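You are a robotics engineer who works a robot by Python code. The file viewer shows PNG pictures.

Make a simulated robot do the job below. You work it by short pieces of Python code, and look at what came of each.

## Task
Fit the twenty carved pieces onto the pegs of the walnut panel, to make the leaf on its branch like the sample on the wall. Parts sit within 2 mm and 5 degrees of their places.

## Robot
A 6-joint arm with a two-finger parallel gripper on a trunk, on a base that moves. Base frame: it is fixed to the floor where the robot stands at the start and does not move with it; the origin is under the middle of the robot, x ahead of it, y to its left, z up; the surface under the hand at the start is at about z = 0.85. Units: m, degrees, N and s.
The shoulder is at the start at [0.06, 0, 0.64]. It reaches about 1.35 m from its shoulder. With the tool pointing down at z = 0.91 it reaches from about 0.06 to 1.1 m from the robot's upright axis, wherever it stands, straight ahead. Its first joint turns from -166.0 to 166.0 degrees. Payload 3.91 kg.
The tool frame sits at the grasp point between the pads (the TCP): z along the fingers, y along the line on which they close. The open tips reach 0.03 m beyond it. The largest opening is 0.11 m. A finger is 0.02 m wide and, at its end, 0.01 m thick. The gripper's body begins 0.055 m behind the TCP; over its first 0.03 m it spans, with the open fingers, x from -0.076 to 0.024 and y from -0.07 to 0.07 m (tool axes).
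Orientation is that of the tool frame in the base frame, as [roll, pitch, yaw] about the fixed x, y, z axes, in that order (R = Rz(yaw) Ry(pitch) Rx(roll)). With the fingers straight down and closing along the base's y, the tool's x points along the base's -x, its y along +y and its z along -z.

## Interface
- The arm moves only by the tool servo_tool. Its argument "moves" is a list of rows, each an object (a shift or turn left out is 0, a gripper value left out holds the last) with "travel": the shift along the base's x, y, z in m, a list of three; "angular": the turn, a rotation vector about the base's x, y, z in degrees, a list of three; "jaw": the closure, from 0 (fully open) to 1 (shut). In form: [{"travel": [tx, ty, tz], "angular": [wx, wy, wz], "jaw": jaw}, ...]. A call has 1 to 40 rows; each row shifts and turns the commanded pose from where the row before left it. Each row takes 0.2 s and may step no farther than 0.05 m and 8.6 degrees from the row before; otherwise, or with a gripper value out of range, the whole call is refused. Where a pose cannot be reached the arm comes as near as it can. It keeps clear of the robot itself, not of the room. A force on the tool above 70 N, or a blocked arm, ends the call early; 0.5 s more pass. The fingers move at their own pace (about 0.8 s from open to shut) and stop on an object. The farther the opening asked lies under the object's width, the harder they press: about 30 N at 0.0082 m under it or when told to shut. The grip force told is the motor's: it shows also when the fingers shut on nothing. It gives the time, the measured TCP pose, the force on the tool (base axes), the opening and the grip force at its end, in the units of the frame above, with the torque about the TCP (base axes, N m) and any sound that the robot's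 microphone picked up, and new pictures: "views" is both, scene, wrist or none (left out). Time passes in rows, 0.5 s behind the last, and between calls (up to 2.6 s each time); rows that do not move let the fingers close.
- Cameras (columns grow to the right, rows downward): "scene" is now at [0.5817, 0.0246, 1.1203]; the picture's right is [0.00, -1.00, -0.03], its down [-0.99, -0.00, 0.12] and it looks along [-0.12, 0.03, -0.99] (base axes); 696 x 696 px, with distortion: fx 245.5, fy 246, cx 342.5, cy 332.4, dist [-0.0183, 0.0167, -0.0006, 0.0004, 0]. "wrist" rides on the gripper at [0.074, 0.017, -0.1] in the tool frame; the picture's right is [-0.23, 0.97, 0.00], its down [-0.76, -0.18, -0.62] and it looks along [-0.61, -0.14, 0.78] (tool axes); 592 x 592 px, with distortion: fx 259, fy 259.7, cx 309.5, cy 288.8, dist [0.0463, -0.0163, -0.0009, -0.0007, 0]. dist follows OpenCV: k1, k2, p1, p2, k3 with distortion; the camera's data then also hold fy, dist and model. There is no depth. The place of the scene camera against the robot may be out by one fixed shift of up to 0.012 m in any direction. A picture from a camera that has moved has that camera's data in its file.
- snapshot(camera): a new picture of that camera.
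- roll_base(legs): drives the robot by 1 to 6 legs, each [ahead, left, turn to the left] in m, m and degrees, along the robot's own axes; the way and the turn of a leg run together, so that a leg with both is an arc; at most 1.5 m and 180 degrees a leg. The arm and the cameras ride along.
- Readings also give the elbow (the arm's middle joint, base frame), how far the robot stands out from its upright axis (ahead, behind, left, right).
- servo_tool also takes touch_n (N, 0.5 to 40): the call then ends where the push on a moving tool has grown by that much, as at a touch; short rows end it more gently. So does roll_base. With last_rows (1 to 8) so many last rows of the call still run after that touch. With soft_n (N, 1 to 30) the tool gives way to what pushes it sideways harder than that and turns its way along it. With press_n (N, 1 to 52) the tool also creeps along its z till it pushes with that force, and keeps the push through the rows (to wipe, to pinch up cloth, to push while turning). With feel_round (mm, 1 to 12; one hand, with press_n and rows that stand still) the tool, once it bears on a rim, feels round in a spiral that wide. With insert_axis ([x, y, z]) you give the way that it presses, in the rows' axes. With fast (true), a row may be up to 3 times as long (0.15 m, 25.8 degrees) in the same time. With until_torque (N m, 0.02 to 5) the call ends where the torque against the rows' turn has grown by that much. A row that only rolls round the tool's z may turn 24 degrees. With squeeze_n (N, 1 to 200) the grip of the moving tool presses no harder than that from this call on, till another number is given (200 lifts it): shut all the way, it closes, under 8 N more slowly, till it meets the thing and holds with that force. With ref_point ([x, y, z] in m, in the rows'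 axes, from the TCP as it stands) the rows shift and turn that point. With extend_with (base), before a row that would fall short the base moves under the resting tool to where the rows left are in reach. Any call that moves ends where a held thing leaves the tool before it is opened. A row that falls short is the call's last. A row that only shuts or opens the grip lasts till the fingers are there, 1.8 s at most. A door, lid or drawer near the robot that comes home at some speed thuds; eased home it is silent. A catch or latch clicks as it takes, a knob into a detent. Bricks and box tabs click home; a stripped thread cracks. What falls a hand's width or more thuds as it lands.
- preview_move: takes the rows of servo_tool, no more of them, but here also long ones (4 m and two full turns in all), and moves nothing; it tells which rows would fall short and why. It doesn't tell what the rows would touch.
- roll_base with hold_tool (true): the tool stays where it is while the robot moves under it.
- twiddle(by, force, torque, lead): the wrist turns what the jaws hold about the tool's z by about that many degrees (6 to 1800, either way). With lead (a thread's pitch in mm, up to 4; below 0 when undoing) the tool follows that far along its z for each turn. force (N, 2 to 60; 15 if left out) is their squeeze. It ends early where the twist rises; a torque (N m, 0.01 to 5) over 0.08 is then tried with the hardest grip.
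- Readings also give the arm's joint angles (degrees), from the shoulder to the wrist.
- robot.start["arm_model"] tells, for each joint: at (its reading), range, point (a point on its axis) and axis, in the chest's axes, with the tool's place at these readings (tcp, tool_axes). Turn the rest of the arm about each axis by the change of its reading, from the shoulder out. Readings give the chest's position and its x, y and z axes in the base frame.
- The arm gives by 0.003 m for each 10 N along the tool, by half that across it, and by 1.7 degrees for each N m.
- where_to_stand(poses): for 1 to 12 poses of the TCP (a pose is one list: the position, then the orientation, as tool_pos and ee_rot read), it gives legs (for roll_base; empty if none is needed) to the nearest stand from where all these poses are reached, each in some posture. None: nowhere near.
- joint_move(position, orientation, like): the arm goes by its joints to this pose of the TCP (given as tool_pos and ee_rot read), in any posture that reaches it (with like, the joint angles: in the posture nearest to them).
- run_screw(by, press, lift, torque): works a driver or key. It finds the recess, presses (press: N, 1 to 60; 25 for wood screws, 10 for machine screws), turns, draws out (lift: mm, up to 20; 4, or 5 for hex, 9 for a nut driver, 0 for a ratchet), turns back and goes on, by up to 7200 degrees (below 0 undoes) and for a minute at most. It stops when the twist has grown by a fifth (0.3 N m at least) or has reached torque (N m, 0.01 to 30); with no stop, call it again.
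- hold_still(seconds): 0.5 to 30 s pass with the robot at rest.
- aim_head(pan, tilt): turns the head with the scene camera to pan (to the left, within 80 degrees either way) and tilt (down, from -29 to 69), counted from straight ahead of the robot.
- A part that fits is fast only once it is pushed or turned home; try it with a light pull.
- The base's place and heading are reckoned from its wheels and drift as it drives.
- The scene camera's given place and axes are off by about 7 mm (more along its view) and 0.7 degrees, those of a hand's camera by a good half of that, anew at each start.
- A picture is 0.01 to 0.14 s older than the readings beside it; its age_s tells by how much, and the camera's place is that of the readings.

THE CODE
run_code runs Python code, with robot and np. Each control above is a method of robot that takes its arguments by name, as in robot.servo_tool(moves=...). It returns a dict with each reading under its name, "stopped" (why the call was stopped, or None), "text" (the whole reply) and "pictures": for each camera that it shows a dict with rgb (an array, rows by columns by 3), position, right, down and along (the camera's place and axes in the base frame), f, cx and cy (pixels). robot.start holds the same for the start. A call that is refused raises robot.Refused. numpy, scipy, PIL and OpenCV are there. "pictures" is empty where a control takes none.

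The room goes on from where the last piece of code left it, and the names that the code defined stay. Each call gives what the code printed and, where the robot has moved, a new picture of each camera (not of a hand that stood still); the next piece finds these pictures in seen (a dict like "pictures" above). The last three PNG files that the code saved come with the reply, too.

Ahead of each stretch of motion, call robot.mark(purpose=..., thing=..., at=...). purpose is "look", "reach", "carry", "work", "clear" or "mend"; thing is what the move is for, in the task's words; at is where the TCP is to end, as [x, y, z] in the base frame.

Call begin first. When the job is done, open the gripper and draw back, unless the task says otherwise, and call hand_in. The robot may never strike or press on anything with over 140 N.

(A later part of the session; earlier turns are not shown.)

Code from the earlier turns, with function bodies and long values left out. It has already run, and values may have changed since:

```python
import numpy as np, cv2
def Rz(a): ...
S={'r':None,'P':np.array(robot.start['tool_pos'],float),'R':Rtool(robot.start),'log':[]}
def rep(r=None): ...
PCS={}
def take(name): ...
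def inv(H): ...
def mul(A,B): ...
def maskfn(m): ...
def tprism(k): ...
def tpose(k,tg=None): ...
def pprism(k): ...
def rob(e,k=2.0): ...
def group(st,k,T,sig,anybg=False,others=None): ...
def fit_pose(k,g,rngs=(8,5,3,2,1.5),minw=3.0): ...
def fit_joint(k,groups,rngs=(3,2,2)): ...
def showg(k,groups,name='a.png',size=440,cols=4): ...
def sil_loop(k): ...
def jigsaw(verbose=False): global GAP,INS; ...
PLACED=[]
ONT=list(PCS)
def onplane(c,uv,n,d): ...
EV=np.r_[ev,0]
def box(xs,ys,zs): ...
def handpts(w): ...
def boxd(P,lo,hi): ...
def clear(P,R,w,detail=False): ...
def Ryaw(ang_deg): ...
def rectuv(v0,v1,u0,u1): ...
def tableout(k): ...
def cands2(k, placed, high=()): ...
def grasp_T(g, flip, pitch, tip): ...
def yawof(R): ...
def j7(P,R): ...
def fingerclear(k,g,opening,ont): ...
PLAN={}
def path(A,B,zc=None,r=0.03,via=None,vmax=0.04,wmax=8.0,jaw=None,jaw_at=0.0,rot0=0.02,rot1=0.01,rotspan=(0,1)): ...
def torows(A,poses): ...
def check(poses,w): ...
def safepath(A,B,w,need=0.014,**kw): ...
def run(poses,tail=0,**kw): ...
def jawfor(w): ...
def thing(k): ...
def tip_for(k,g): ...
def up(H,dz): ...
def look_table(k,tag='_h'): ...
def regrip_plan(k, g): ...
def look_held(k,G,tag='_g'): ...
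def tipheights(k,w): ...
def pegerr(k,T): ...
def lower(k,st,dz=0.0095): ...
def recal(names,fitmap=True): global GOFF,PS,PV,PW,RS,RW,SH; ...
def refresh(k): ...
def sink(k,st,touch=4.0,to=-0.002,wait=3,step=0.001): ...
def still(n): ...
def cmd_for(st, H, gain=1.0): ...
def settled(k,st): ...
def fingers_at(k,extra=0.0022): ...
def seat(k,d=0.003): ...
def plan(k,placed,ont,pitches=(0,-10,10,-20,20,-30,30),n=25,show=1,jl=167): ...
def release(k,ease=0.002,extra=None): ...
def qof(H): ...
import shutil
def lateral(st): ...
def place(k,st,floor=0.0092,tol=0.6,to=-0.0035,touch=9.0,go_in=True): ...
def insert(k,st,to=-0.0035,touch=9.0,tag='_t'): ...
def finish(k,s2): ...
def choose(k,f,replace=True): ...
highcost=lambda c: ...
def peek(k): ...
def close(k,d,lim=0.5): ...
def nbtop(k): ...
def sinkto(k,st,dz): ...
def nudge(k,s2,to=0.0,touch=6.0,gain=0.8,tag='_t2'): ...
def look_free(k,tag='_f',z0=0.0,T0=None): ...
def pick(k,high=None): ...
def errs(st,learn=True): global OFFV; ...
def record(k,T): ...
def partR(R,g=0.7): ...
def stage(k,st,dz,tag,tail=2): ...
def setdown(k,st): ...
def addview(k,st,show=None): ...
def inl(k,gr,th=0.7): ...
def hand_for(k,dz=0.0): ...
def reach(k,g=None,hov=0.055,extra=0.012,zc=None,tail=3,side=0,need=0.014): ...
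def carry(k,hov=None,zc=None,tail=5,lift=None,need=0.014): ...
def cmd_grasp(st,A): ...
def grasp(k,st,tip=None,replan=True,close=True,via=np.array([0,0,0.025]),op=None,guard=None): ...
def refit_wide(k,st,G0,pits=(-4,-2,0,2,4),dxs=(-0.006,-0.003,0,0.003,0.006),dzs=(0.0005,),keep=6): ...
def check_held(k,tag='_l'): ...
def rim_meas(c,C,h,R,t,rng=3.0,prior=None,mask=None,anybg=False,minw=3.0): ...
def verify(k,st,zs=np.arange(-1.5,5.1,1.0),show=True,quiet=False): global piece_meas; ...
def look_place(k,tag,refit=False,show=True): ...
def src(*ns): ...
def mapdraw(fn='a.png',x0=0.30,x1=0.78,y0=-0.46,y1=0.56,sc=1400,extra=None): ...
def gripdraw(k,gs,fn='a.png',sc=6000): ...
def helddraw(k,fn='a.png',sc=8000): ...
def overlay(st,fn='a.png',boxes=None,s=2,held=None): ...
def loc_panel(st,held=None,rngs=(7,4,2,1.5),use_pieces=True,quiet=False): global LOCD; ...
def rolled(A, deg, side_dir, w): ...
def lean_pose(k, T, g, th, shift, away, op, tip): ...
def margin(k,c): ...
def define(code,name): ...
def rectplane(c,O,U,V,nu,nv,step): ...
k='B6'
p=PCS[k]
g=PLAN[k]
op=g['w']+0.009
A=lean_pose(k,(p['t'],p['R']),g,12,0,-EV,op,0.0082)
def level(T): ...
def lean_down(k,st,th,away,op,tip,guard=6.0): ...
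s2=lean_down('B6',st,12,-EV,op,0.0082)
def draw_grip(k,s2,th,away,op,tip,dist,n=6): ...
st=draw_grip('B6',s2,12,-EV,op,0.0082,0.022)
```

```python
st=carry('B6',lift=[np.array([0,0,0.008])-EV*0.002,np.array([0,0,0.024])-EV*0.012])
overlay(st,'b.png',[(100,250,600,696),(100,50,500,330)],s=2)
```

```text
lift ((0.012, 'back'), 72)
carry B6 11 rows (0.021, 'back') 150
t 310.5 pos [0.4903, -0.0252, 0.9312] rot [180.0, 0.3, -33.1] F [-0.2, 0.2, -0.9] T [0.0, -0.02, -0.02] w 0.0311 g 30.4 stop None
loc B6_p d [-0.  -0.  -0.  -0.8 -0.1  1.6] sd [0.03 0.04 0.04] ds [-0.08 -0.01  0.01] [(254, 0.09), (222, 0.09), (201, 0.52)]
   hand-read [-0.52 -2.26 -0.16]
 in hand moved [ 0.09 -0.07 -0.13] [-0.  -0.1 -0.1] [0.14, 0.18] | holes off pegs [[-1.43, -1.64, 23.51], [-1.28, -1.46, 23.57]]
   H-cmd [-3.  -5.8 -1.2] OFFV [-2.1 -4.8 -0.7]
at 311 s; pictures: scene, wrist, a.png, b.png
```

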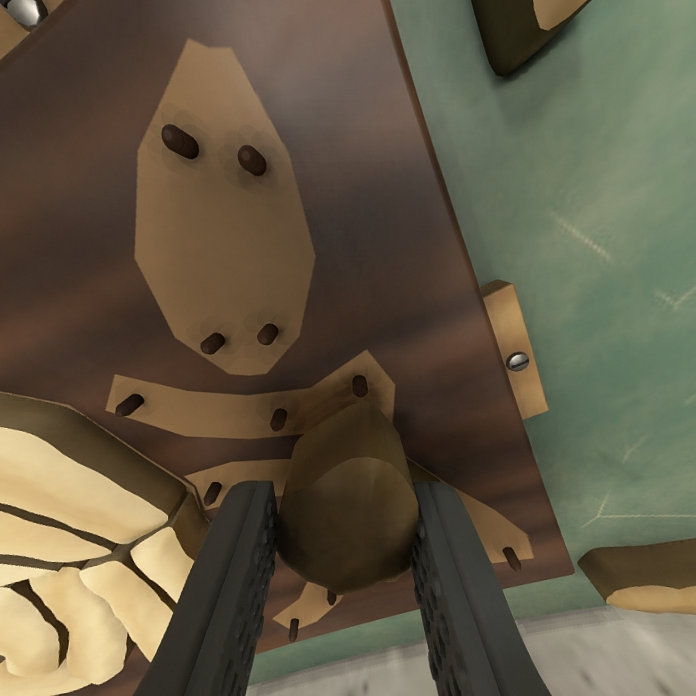

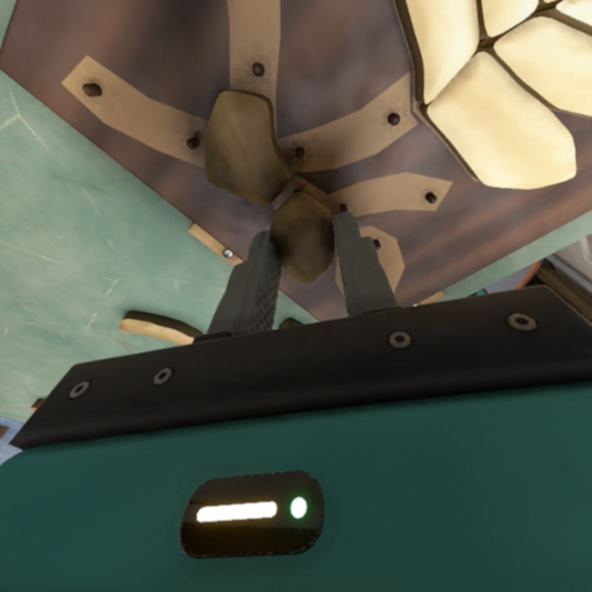

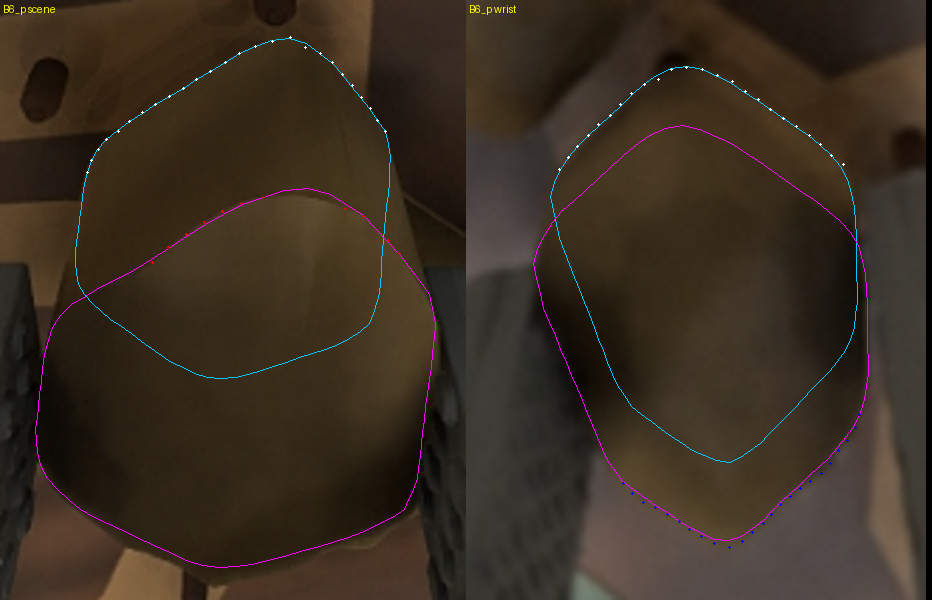

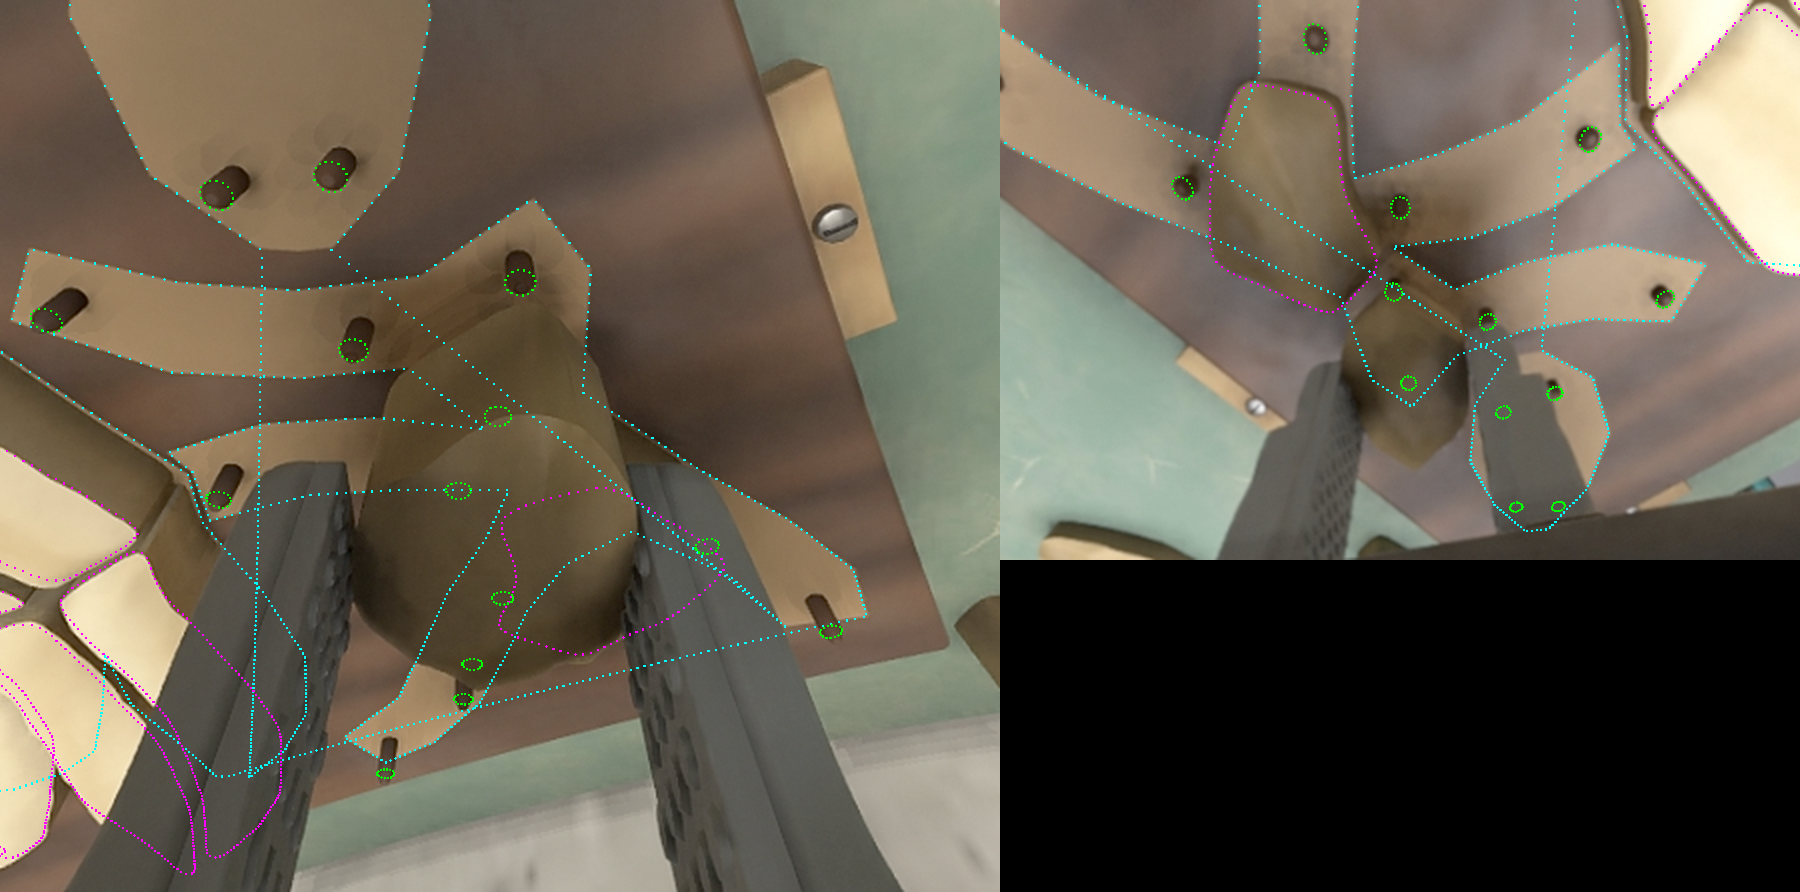

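```python
s2=setdown('B6',st)
```

```text
loc B6_q d [-0.   0.   0.  -0.5 -0.4  2.1] sd [0.03 0.03 0.04] ds [-0.09 -0.01  0.  ] [(253, 0.1), (217, 0.1), (174, 0.62)]
   hand-read [-0.6  -2.01  0.3 ]
 in hand moved [-0.07  0.02 -0.02] [-0.   0.2 -0. ] [0.14, 0.22] | holes off pegs [[1.79, 0.67, 20.2], [1.77, 0.65, 20.27]]
loc B6_q2 d [ 0.  -0.   0.  -0.8  0.3  3.2] sd [0.03 0.03 0.04] ds [-0.09 -0.02  0.  ] [(257, 0.1), (214, 0.09), (175, 0.55)]
   hand-read [-0.18 -1.97  0.55]
 in hand moved [ 0.03  0.03 -0.04] [0.  0.  0.1] [0.2, 0.2] | holes off pegs [[1.74, -0.59, 19.08], [1.73, -0.61, 19.16]]
loc B6_r d [-0.   0.  -0.   0.3  0.3  1.1] sd [0.03 0.03 0.04] ds [-0.1   0.03 -0.02] [(239, 0.11), (214, 0.1), (119, 0.47)]
   hand-read [-0.62 -1.96 -0.3 ]
 in hand moved [-0.07  0.06  0.01] [ 0.2  0.2 -0. ] [0.16, 0.15] | holes off pegs [[-0.99, -0.6, 9.35], [-1.01, -0.62, 9.2]]
t 316.0 F [1.5, 0.7, 8.3] T [-0.02, 0.0, -0.02]  
loc B6_t d [ 0.  -0.   0.  -1.8  1.3  2.8] sd [0.03 0.03 0.04] ds [-0.08  0.05  0.02] [(167, 0.1), (202, 0.09), (112, 0.48)]
   hand-read [ 0.2 -1.8  0.2]
 in hand moved [ 0.03 -0.04  0.1 ] [ 0.  -0.1  0. ] [0.29, 0.39] | holes off pegs [[0.04, 0.57, -0.63], [0.01, 0.53, -0.63]]
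 piece itself: [[0.08, 0.54, -0.52], [0.04, 0.49, -0.53]] tilt [-0.1 -0. ]
at 316 s; pictures: scene, wrist, a.png
```

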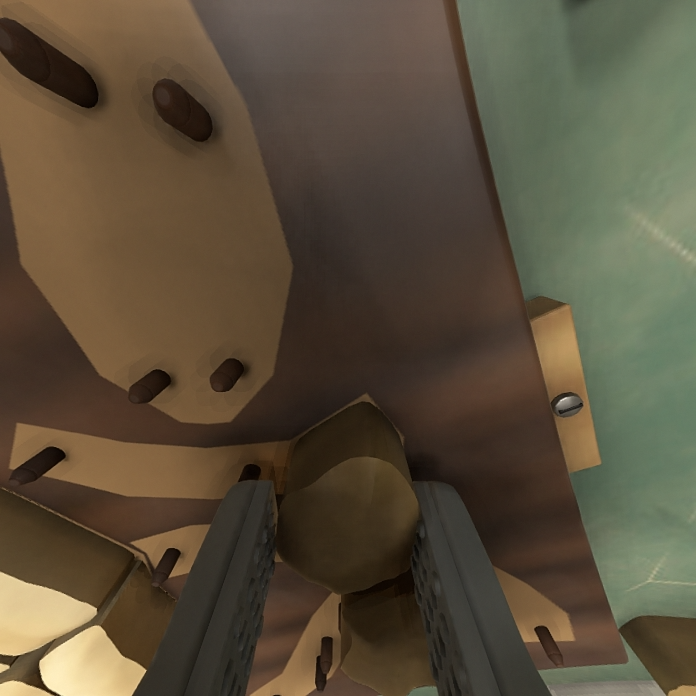

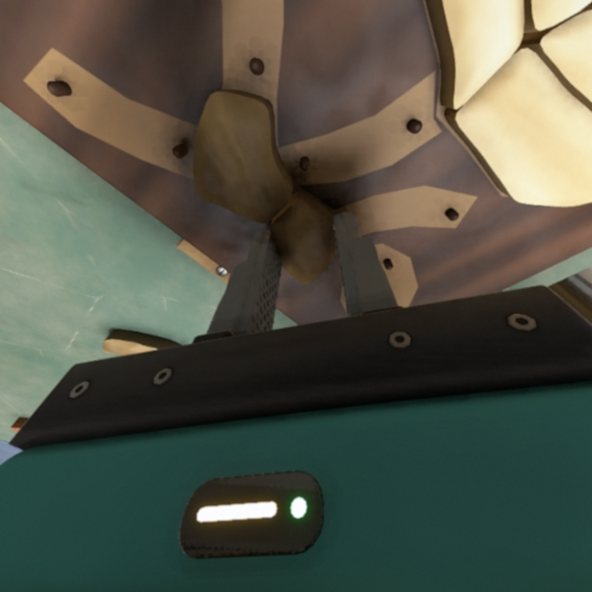

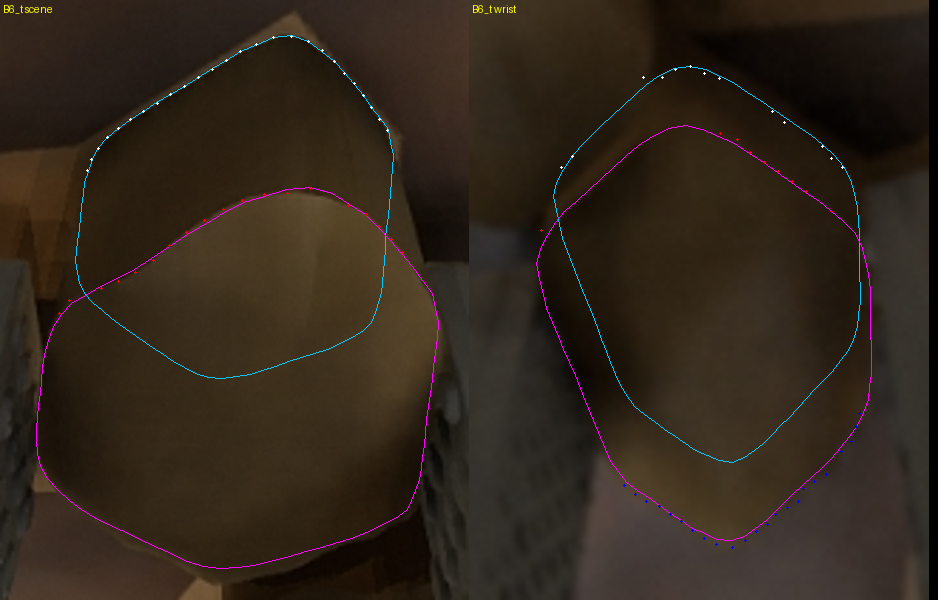

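```python
finish('B6',s2)
PLAN['B5']=plan('B5',PLACED,ONT,pitches=(0,),n=40,show=6,jl=167)
gripdraw('B5',[plan.all[0],plan.all[2],plan.all[4]]); print(j7(S['P'],S['R']),tip_for('B5',PLAN['B5']))
```

```text
t 316.8 pos [0.491, -0.0246, 0.9064] rot [179.9, 0.4, -32.8] F [-0.1, -0.1, 0.6] T [0.02, 0.01, 0.0] w 0.0383 g 0.1 stop None
B5 tot 0.8 ang 154 w 20 s 0 ov 15 span 19 wedge 0.07 peg 10.1 nb {} | pitch 0 yaw -174>-115 j7 -144>106 (0.041, 'bench') (0.041, 'bench') fc 83
B5 tot 0.8 ang 152 w 20 s -3 ov 18 span 18 wedge 0.07 peg 10.1 nb {} | pitch 0 yaw -175>-117 j7 -142>107 (0.041, 'bench') (0.041, 'bench') fc 81
B5 tot 0.9 ang 154 w 20 s 0 ov 15 span 19 wedge 0.07 peg 10.1 nb {} | pitch 0 yaw 6>64 j7 36>-73 (0.041, 'bench') (0.041, 'bench') fc 83
B5 tot 0.9 ang 152 w 20 s -1 ov 18 span 18 wedge 0.14 peg 10.2 nb {} | pitch 0 yaw -175>-117 j7 -142>107 (0.041, 'bench') (0.041, 'bench') fc 82
B5 tot 0.9 ang 151 w 20 s -3 ov 16 span 18 wedge 0.12 peg 10.3 nb {} | pitch 0 yaw -177>-118 j7 -141>109 (0.041, 'bench') (0.041, 'bench') fc 80
B5 tot 0.9 ang 152 w 20 s -4 ov 18 span 18 wedge 0.08 peg 10.1 nb {} | pitch 0 yaw -175>-117 j7 -142>108 (0.041, 'bench') (0.041, 'bench') fc 79
-150.27896648924138 0.003
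at 317 s; pictures: scene, wrist, a.png
```

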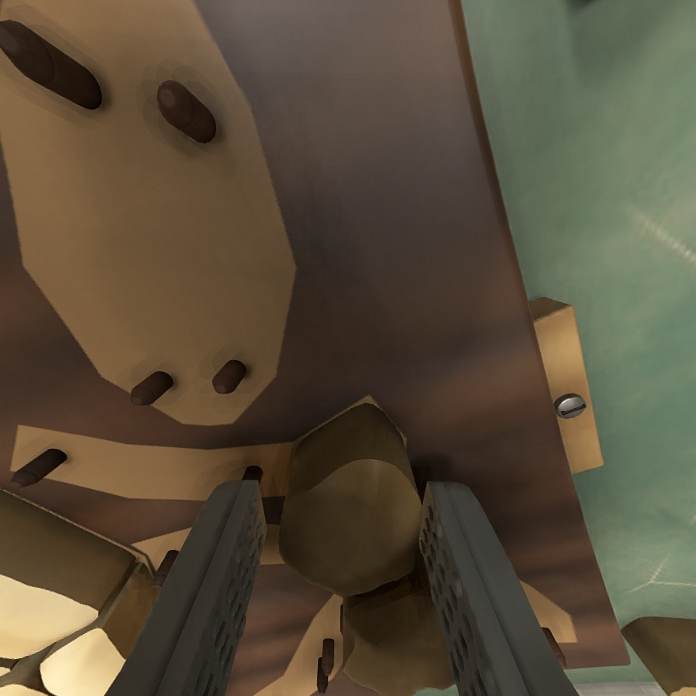

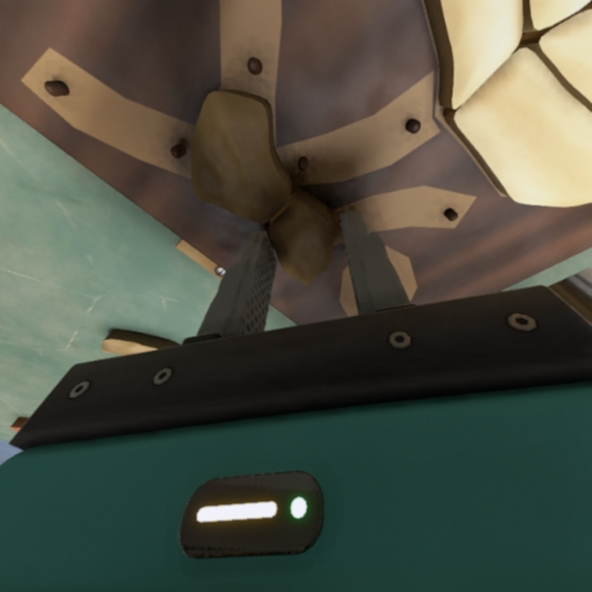

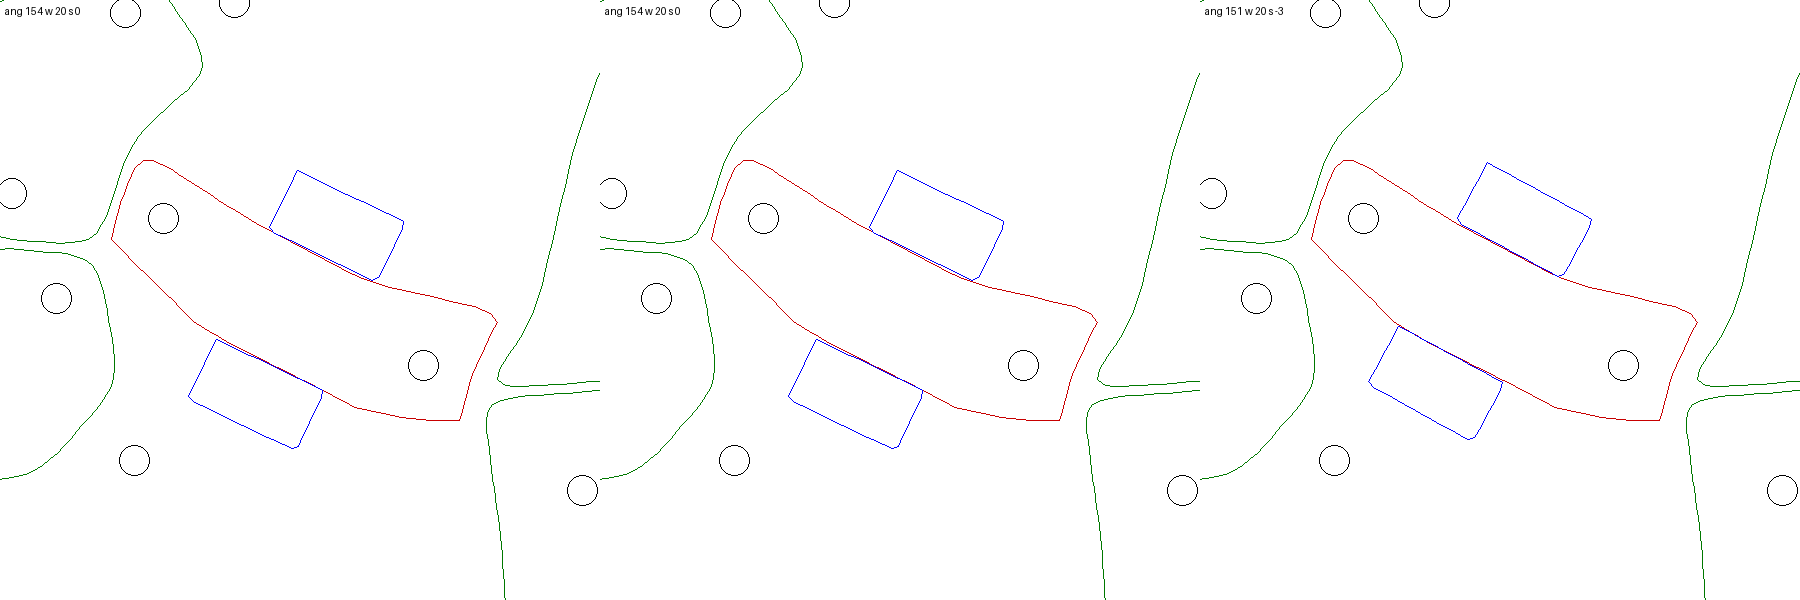

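```python
PLAN['B5']=plan.all[2]; assert abs(PLAN['B5']['ya']-6)<3
st=pick('B5')
```

```text
reach B5 21 rows (0.063, 'bench') 150
seen off by [1.2 0.3 1.4] [0.69 0.03 0.6 ] [0.57, 0.67] [107, 109]
shape res 0.12 h [12.8 13.6 14.7]
B5 moved [ 0.02  0.07 -0.03] sd [0.04 0.07 0.09] res 0.05 h 13.6
inset 0.87 gap 1.61
   H-cmd [-1.8 -2.4  0.1] OFFV [-2.  -4.  -0.4]
grip w 21.3 s 0 ov 12 span 18 wedge 0.06 peg 9.1 {} fc 82.9
clear (0.041, 'bench')
t 324.0 pos [0.4152, 0.3221, 0.8847] rot [180.0, -0.1, -174.3] F [0.3, 0.3, 1.0] T [0.0, -0.01, 0.02] w 0.0202 g 29.8 stop None
B5 moved [0.03 0.01 0.02] sd [0.04 0.06 0.08] res 0.05 h 13.6
inset 0.86 gap 1.61
in hand: off plan [-1.3  0.1  1.7] [-0.31  0.25 -0.92] z 0.8504 tilt [ 0.42 -0.22] [0.24, 0.17] [53, 73] res 0.12
fingertips over the bottom (mm) [4.7 4.6 4.8 4.7] h 13.6
finger room: peg 12 9.7 mm {}
   H-cmd [-2.8 -3.7  1.4] OFFV [-2.3 -3.9  0.2]
at 324 s; pictures: scene, wrist, c.png, a.png, b.png
```

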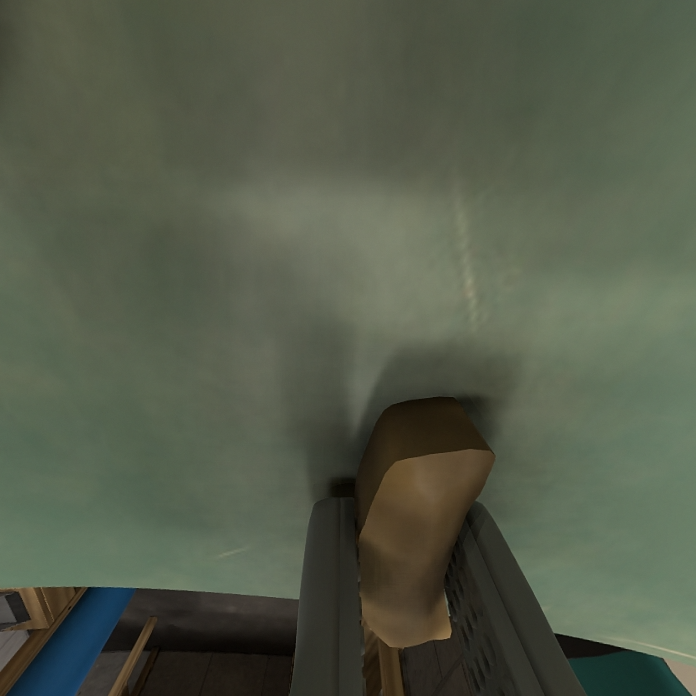

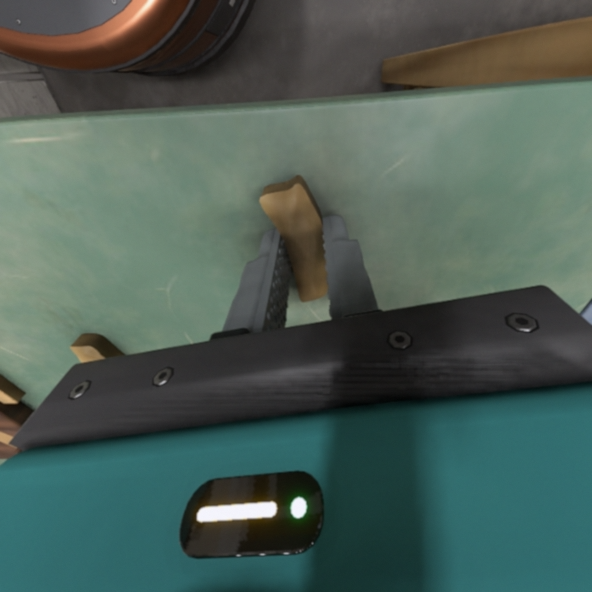

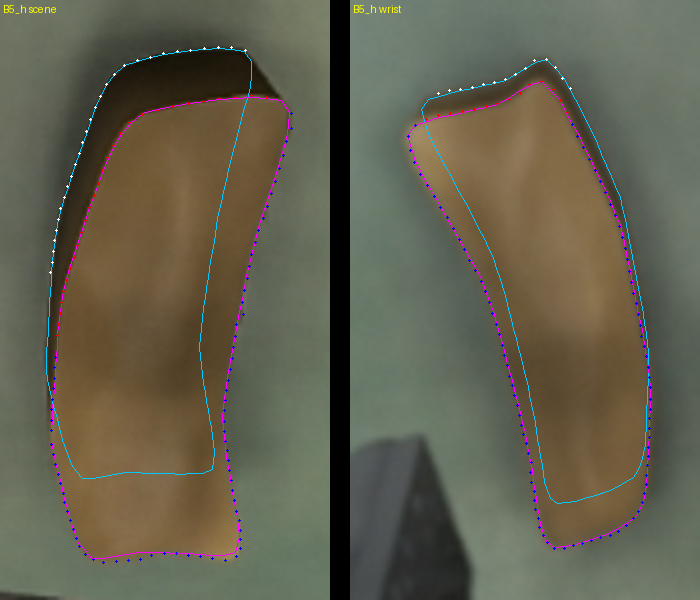

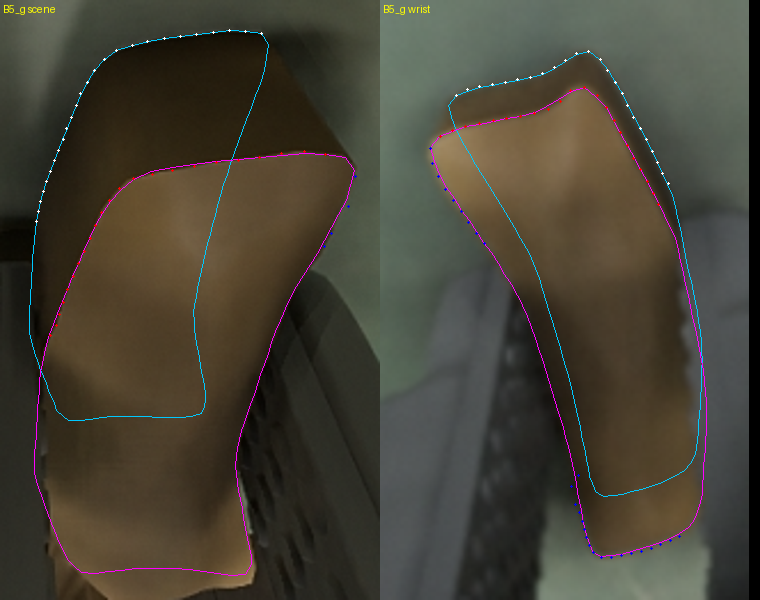

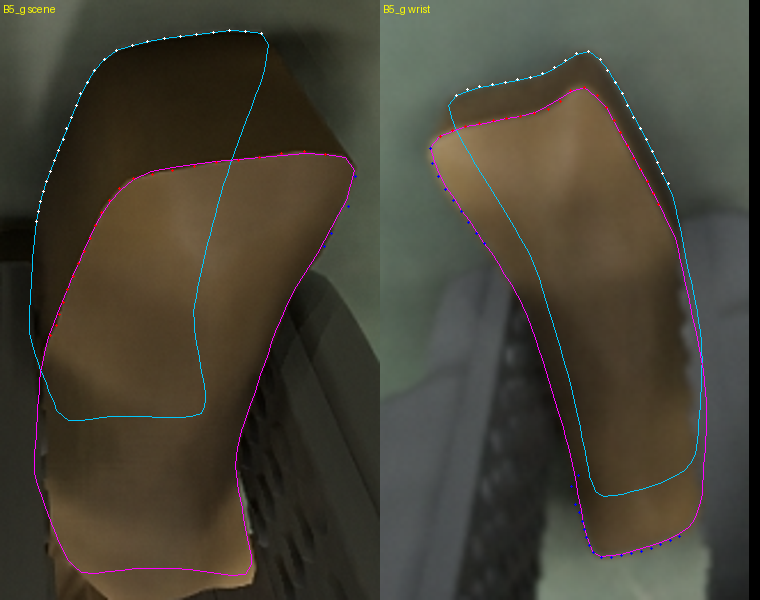

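```python
st=carry('B5')
overlay(st,'b.png',[(100,250,600,696),(100,50,500,330)],s=2)
```

```text
carry B5 14 rows (0.057, 'bench') 73
t 328.4 pos [0.5027, -0.0744, 0.926] rot [179.8, 0.2, -116.8] F [0.7, 0.1, 0.1] T [0.01, 0.01, 0.0] w 0.0206 g 29.8 stop None
loc B5_p d [-0.  -0.  -0.  -0.9  0.4  0.3] sd [0.03 0.03 0.04] ds [-0.22  0.16  0.14] [(227, 0.12), (219, 0.1), (571, 0.74)]
   hand-read [-0.76 -1.64  0.03]
 in hand moved [ 0.02  0.25 -0.2 ] [-0.1 -0.   0.1] [0.22, 0.19] | holes off pegs [[0.82, -1.33, 23.17], [0.67, -1.25, 23.39]]
   H-cmd [-1.4 -5.4 -0.7] OFFV [-2.  -4.4 -0.1]
at 328 s; pictures: scene, wrist, a.png, b.png
```

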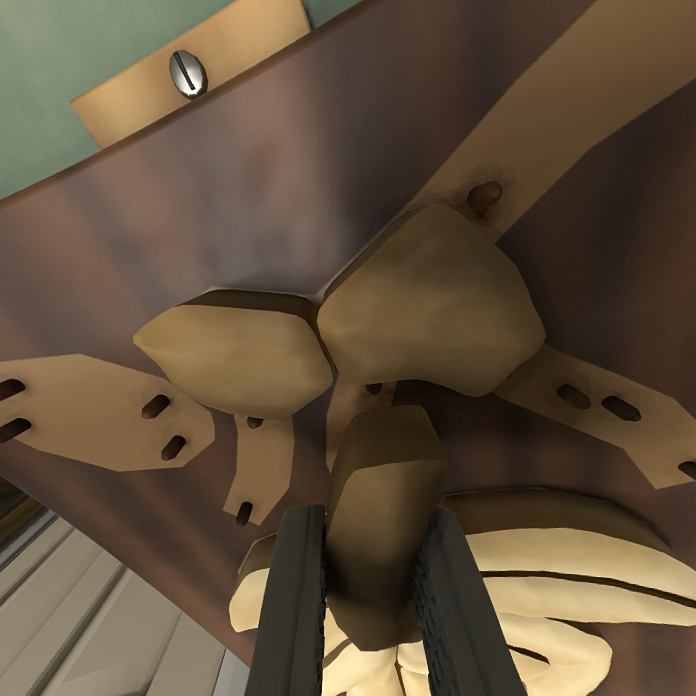

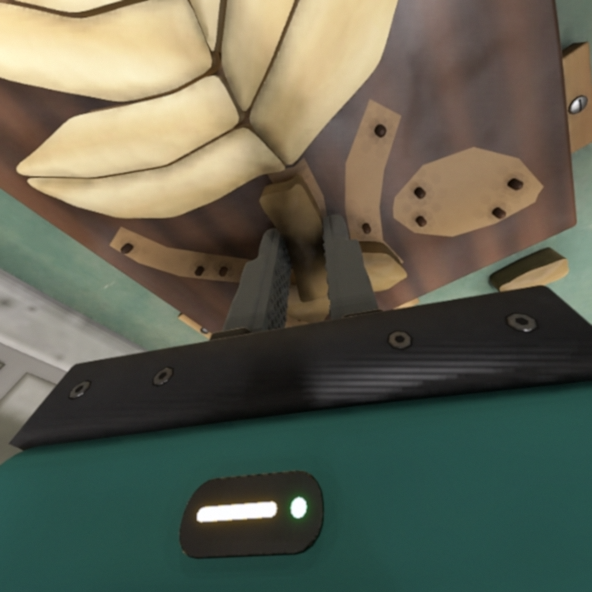

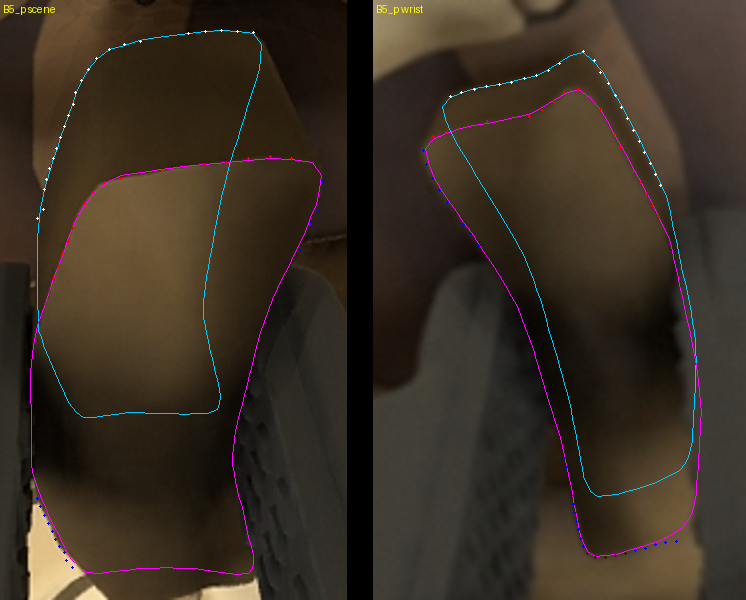

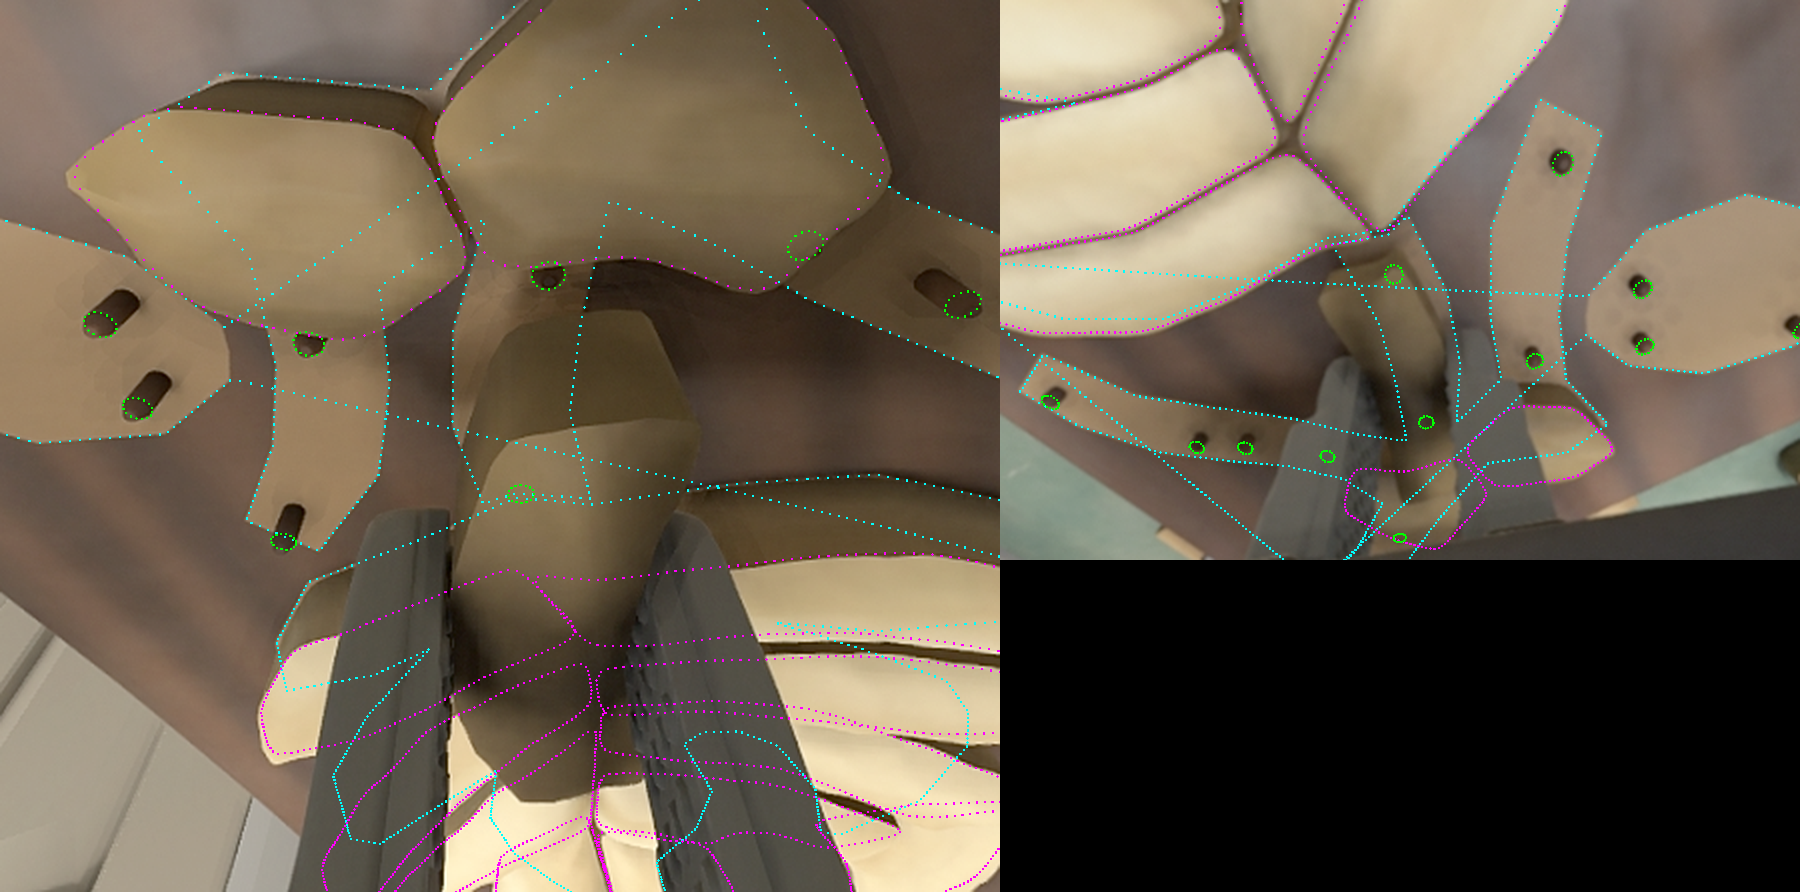

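```python
s2=setdown('B5',st)
```

```text
loc B5_q d [ 0.   0.   0.  -0.6  0.7  0.7] sd [0.03 0.03 0.04] ds [-0.24  0.18  0.15] [(205, 0.11), (218, 0.11), (538, 0.75)]
   hand-read [-0.28 -1.97  0.73]
 in hand moved [-0.01  0.05  0.  ] [ 0. -0.  0.] [0.27, 0.22] | holes off pegs [[-0.18, 0.13, 20.7], [-0.33, 0.22, 20.49]]
loc B5_r d [-0.   0.  -0.  -0.9  0.   1. ] sd [0.03 0.03 0.04] ds [-0.24  0.22  0.16] [(124, 0.12), (209, 0.11), (378, 0.82)]
   hand-read [-0.39 -2.06  0.63]
 in hand moved [-0.08 -0.07 -0.06] [-0.   0.1  0.1] [0.29, 0.19] | holes off pegs [[-0.92, 0.22, 8.85], [-0.69, 0.09, 9.07]]
t 332.9 F [-2.9, 0.3, 7.0] T [-0.11, 0.11, 0.06]  
loc B5_t d [ 0.   0.  -0.   1.5 -0.1  1.5] sd [0.03 0.03 0.04] ds [-0.23  0.24  0.13] [(73, 0.14), (202, 0.11), (315, 0.99)]
   hand-read [-0.43 -1.41  0.26]
 in hand moved [ 0.05  0.19 -0.08] [ 0.1 -0.   0.1] [0.47, 0.28] | holes off pegs [[0.31, -0.34, -0.47], [0.31, -0.34, -0.58]]
 piece itself: [[0.32, -0.13, -0.49], [0.4, -0.17, -0.71]] tilt [ 0.3 -0.5]
at 333 s; pictures: scene, wrist, a.png
```

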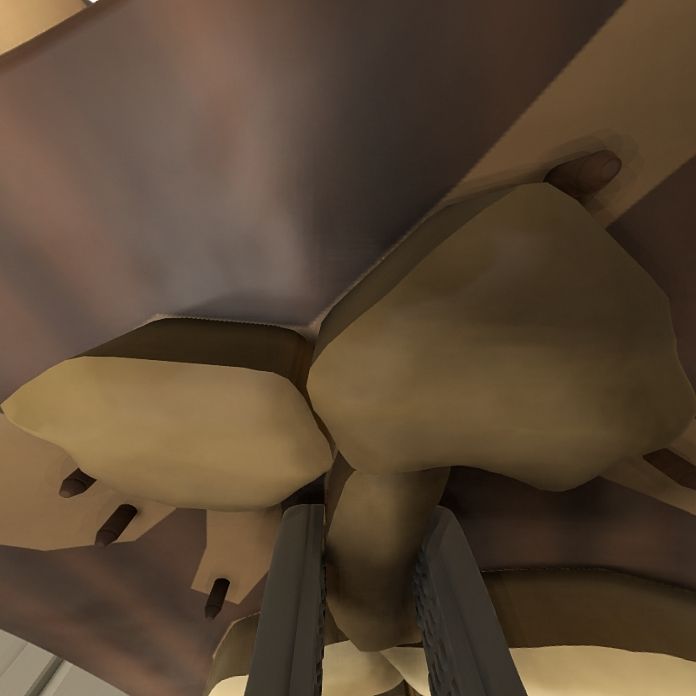

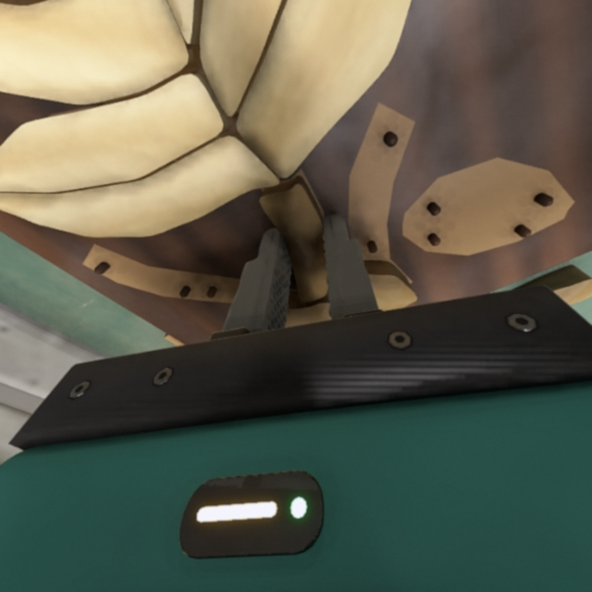

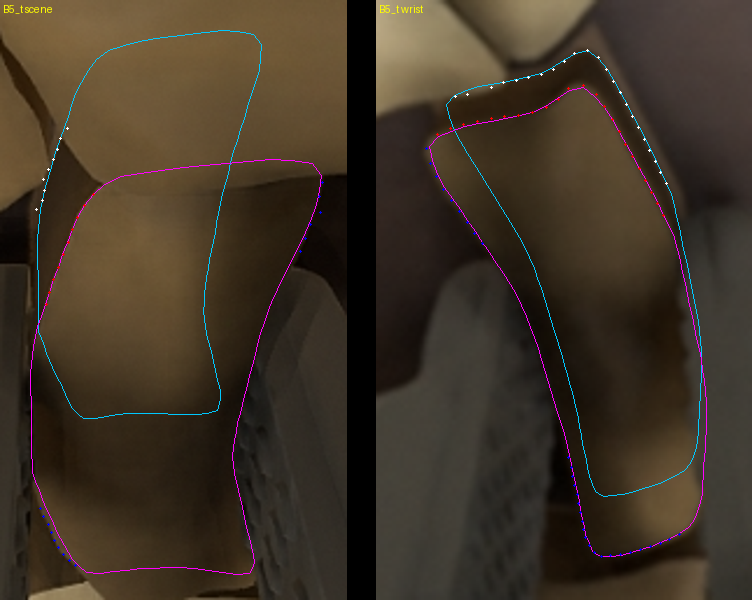

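```python
finish('B5',s2)
PLAN['B7']=plan('B7',PLACED,ONT,pitches=(0,),n=40,show=6,jl=167)
gripdraw('B7',[plan.all[0],plan.all[2],plan.all[4]]); print(j7(S['P'],S['R']),tip_for('B7',PLAN['B7']))
```

```text
finger room: peg 12 8.4 mm {}
t 333.6 pos [0.5004, -0.0738, 0.9019] rot [179.7, 0.4, -116.6] F [0.6, -0.2, 0.8] T [0.0, 0.0, -0.01] w 0.0284 g 0.1 stop None
B7 tot 1.2 ang 136 w 21 s 9 ov 8 span 18 wedge 0.11 peg 7.9 nb {'B5': 4.0} | pitch 0 yaw 11>46 j7 7>-57 (0.041, 'bench') (0.041, 'bench') fc 79
B7 tot 1.2 ang 136 w 21 s 8 ov 8 span 18 wedge 0.10 peg 7.8 nb {'B5': 3.3} | pitch 0 yaw 11>46 j7 7>-57 (0.041, 'bench') (0.041, 'bench') fc 80
B7 tot 1.2 ang 138 w 21 s 5 ov 9 span 18 wedge 0.08 peg 7.6 nb {'B5': 2.0} | pitch 0 yaw 13>48 j7 5>-58 (0.041, 'bench') (0.041, 'bench') fc 81
B7 tot 1.2 ang 138 w 21 s 6 ov 9 span 18 wedge 0.12 peg 7.7 nb {'B5': 2.6} | pitch 0 yaw 13>48 j7 5>-58 (0.041, 'bench') (0.041, 'bench') fc 80
B7 tot 1.2 ang 138 w 21 s 8 ov 9 span 18 wedge 0.15 peg 7.5 nb {'B5': 3.2} | pitch 0 yaw 13>48 j7 5>-58 (0.041, 'bench') (0.041, 'bench') fc 80
B7 tot 1.2 ang 141 w 20 s 0 ov 10 span 18 wedge 0.10 peg 7.5 nb {'B5': 1.2} | pitch 0 yaw 16>51 j7 2>-61 (0.041, 'bench') (0.041, 'bench') fc 82
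-72.81331065302254 0.003
at 334 s; pictures: scene, wrist, a.png
```

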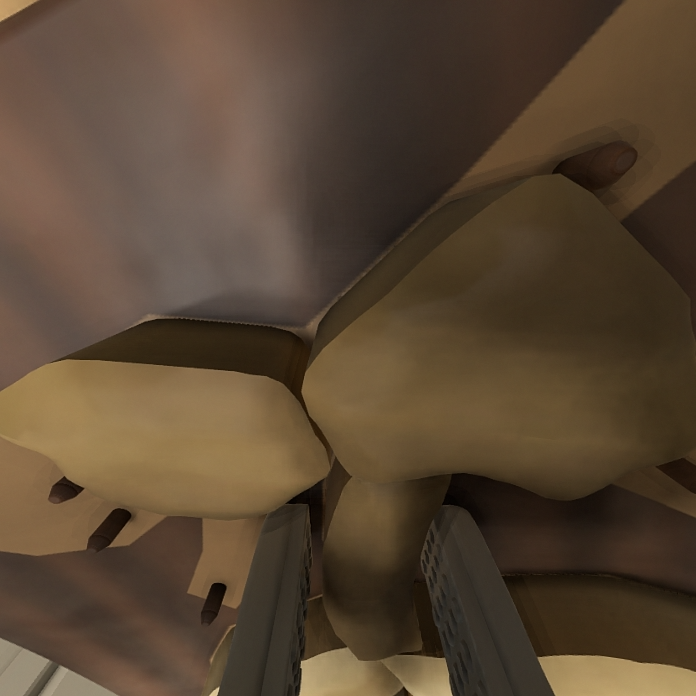

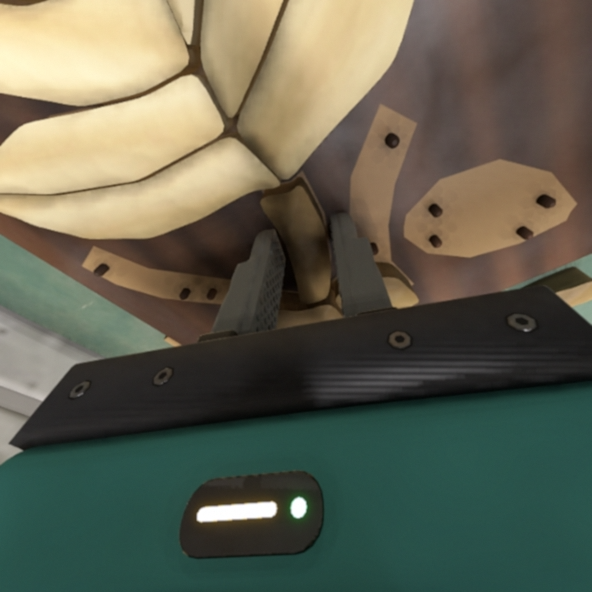

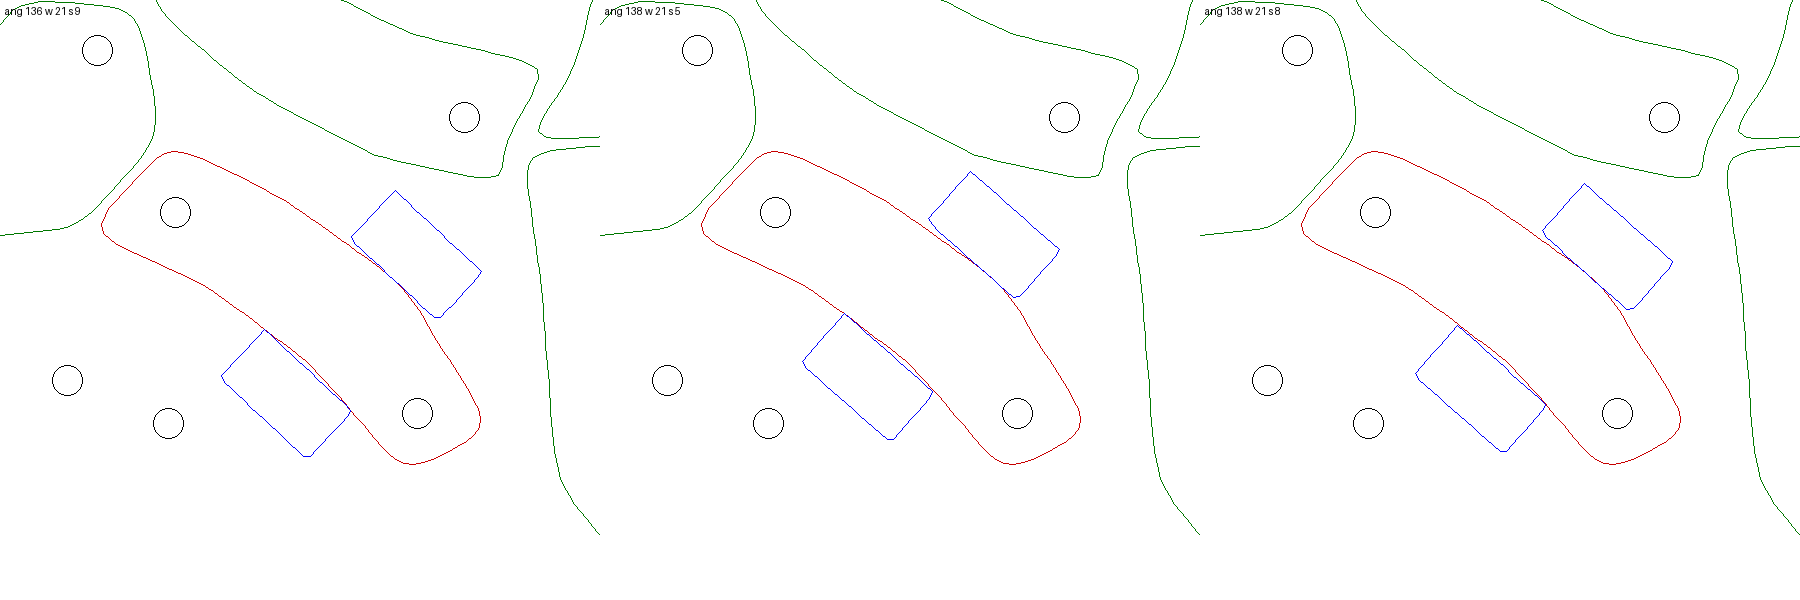

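```python
st=reach('B7'); errs(st); shutil.copy('a.png','c.png'); stB7h=st
choose('B7',lambda c:c['cost']+max(0.004-min([0.004]+list(c['nb'].values())),0)*400)
st=grasp('B7',st,replan=False)
```

```text
reach B7 10 rows (0.057, 'bench') 73
seen off by [ 0.9  0.9 -1. ] [ 0.11 -0.13  0.12] [0.2, 0.18] [122, 111]
shape res 0.11 h [11.7 12.2 12.8]
B7 moved [ 0.    0.   -0.03] sd [0.05 0.06 0.08] res 0.04 h 12.2
inset 0.86 gap 1.62
   H-cmd [-2.9 -2.6 -0. ] OFFV [-2.3 -3.8 -0.1]
grip w 20.8 s 9 ov 8 span 18 wedge 0.11 peg 7.9 {'B5': 4.0} fc 79.1
clear (0.04, 'bench')
t 338.0 pos [0.5015, 0.1566, 0.8824] rot [-179.8, 0.2, -168.1] F [-0.3, -0.4, 1.3] T [-0.02, -0.01, 0.0] w 0.0201 g 30.2 stop None
B7 moved [ 0.   -0.01  0.  ] sd [0.05 0.06 0.08] res 0.04 h 12.2
inset 0.86 gap 1.62
in hand: off plan [ 1.4 -0.  -0.4] [-0.12  0.36  0.97] z 0.8504 tilt [0.2  0.01] [0.27, 0.23] [44, 52] res 0.12
fingertips over the bottom (mm) [2.5 2.4 2.6 2.5] h 12.2
finger room: peg 15 7.5 mm {'B5': 3.1}
   H-cmd [-1.1 -1.2  0.3] OFFV [-1.9 -2.9  0. ]
at 338 s; pictures: scene, wrist, c.png, a.png
```

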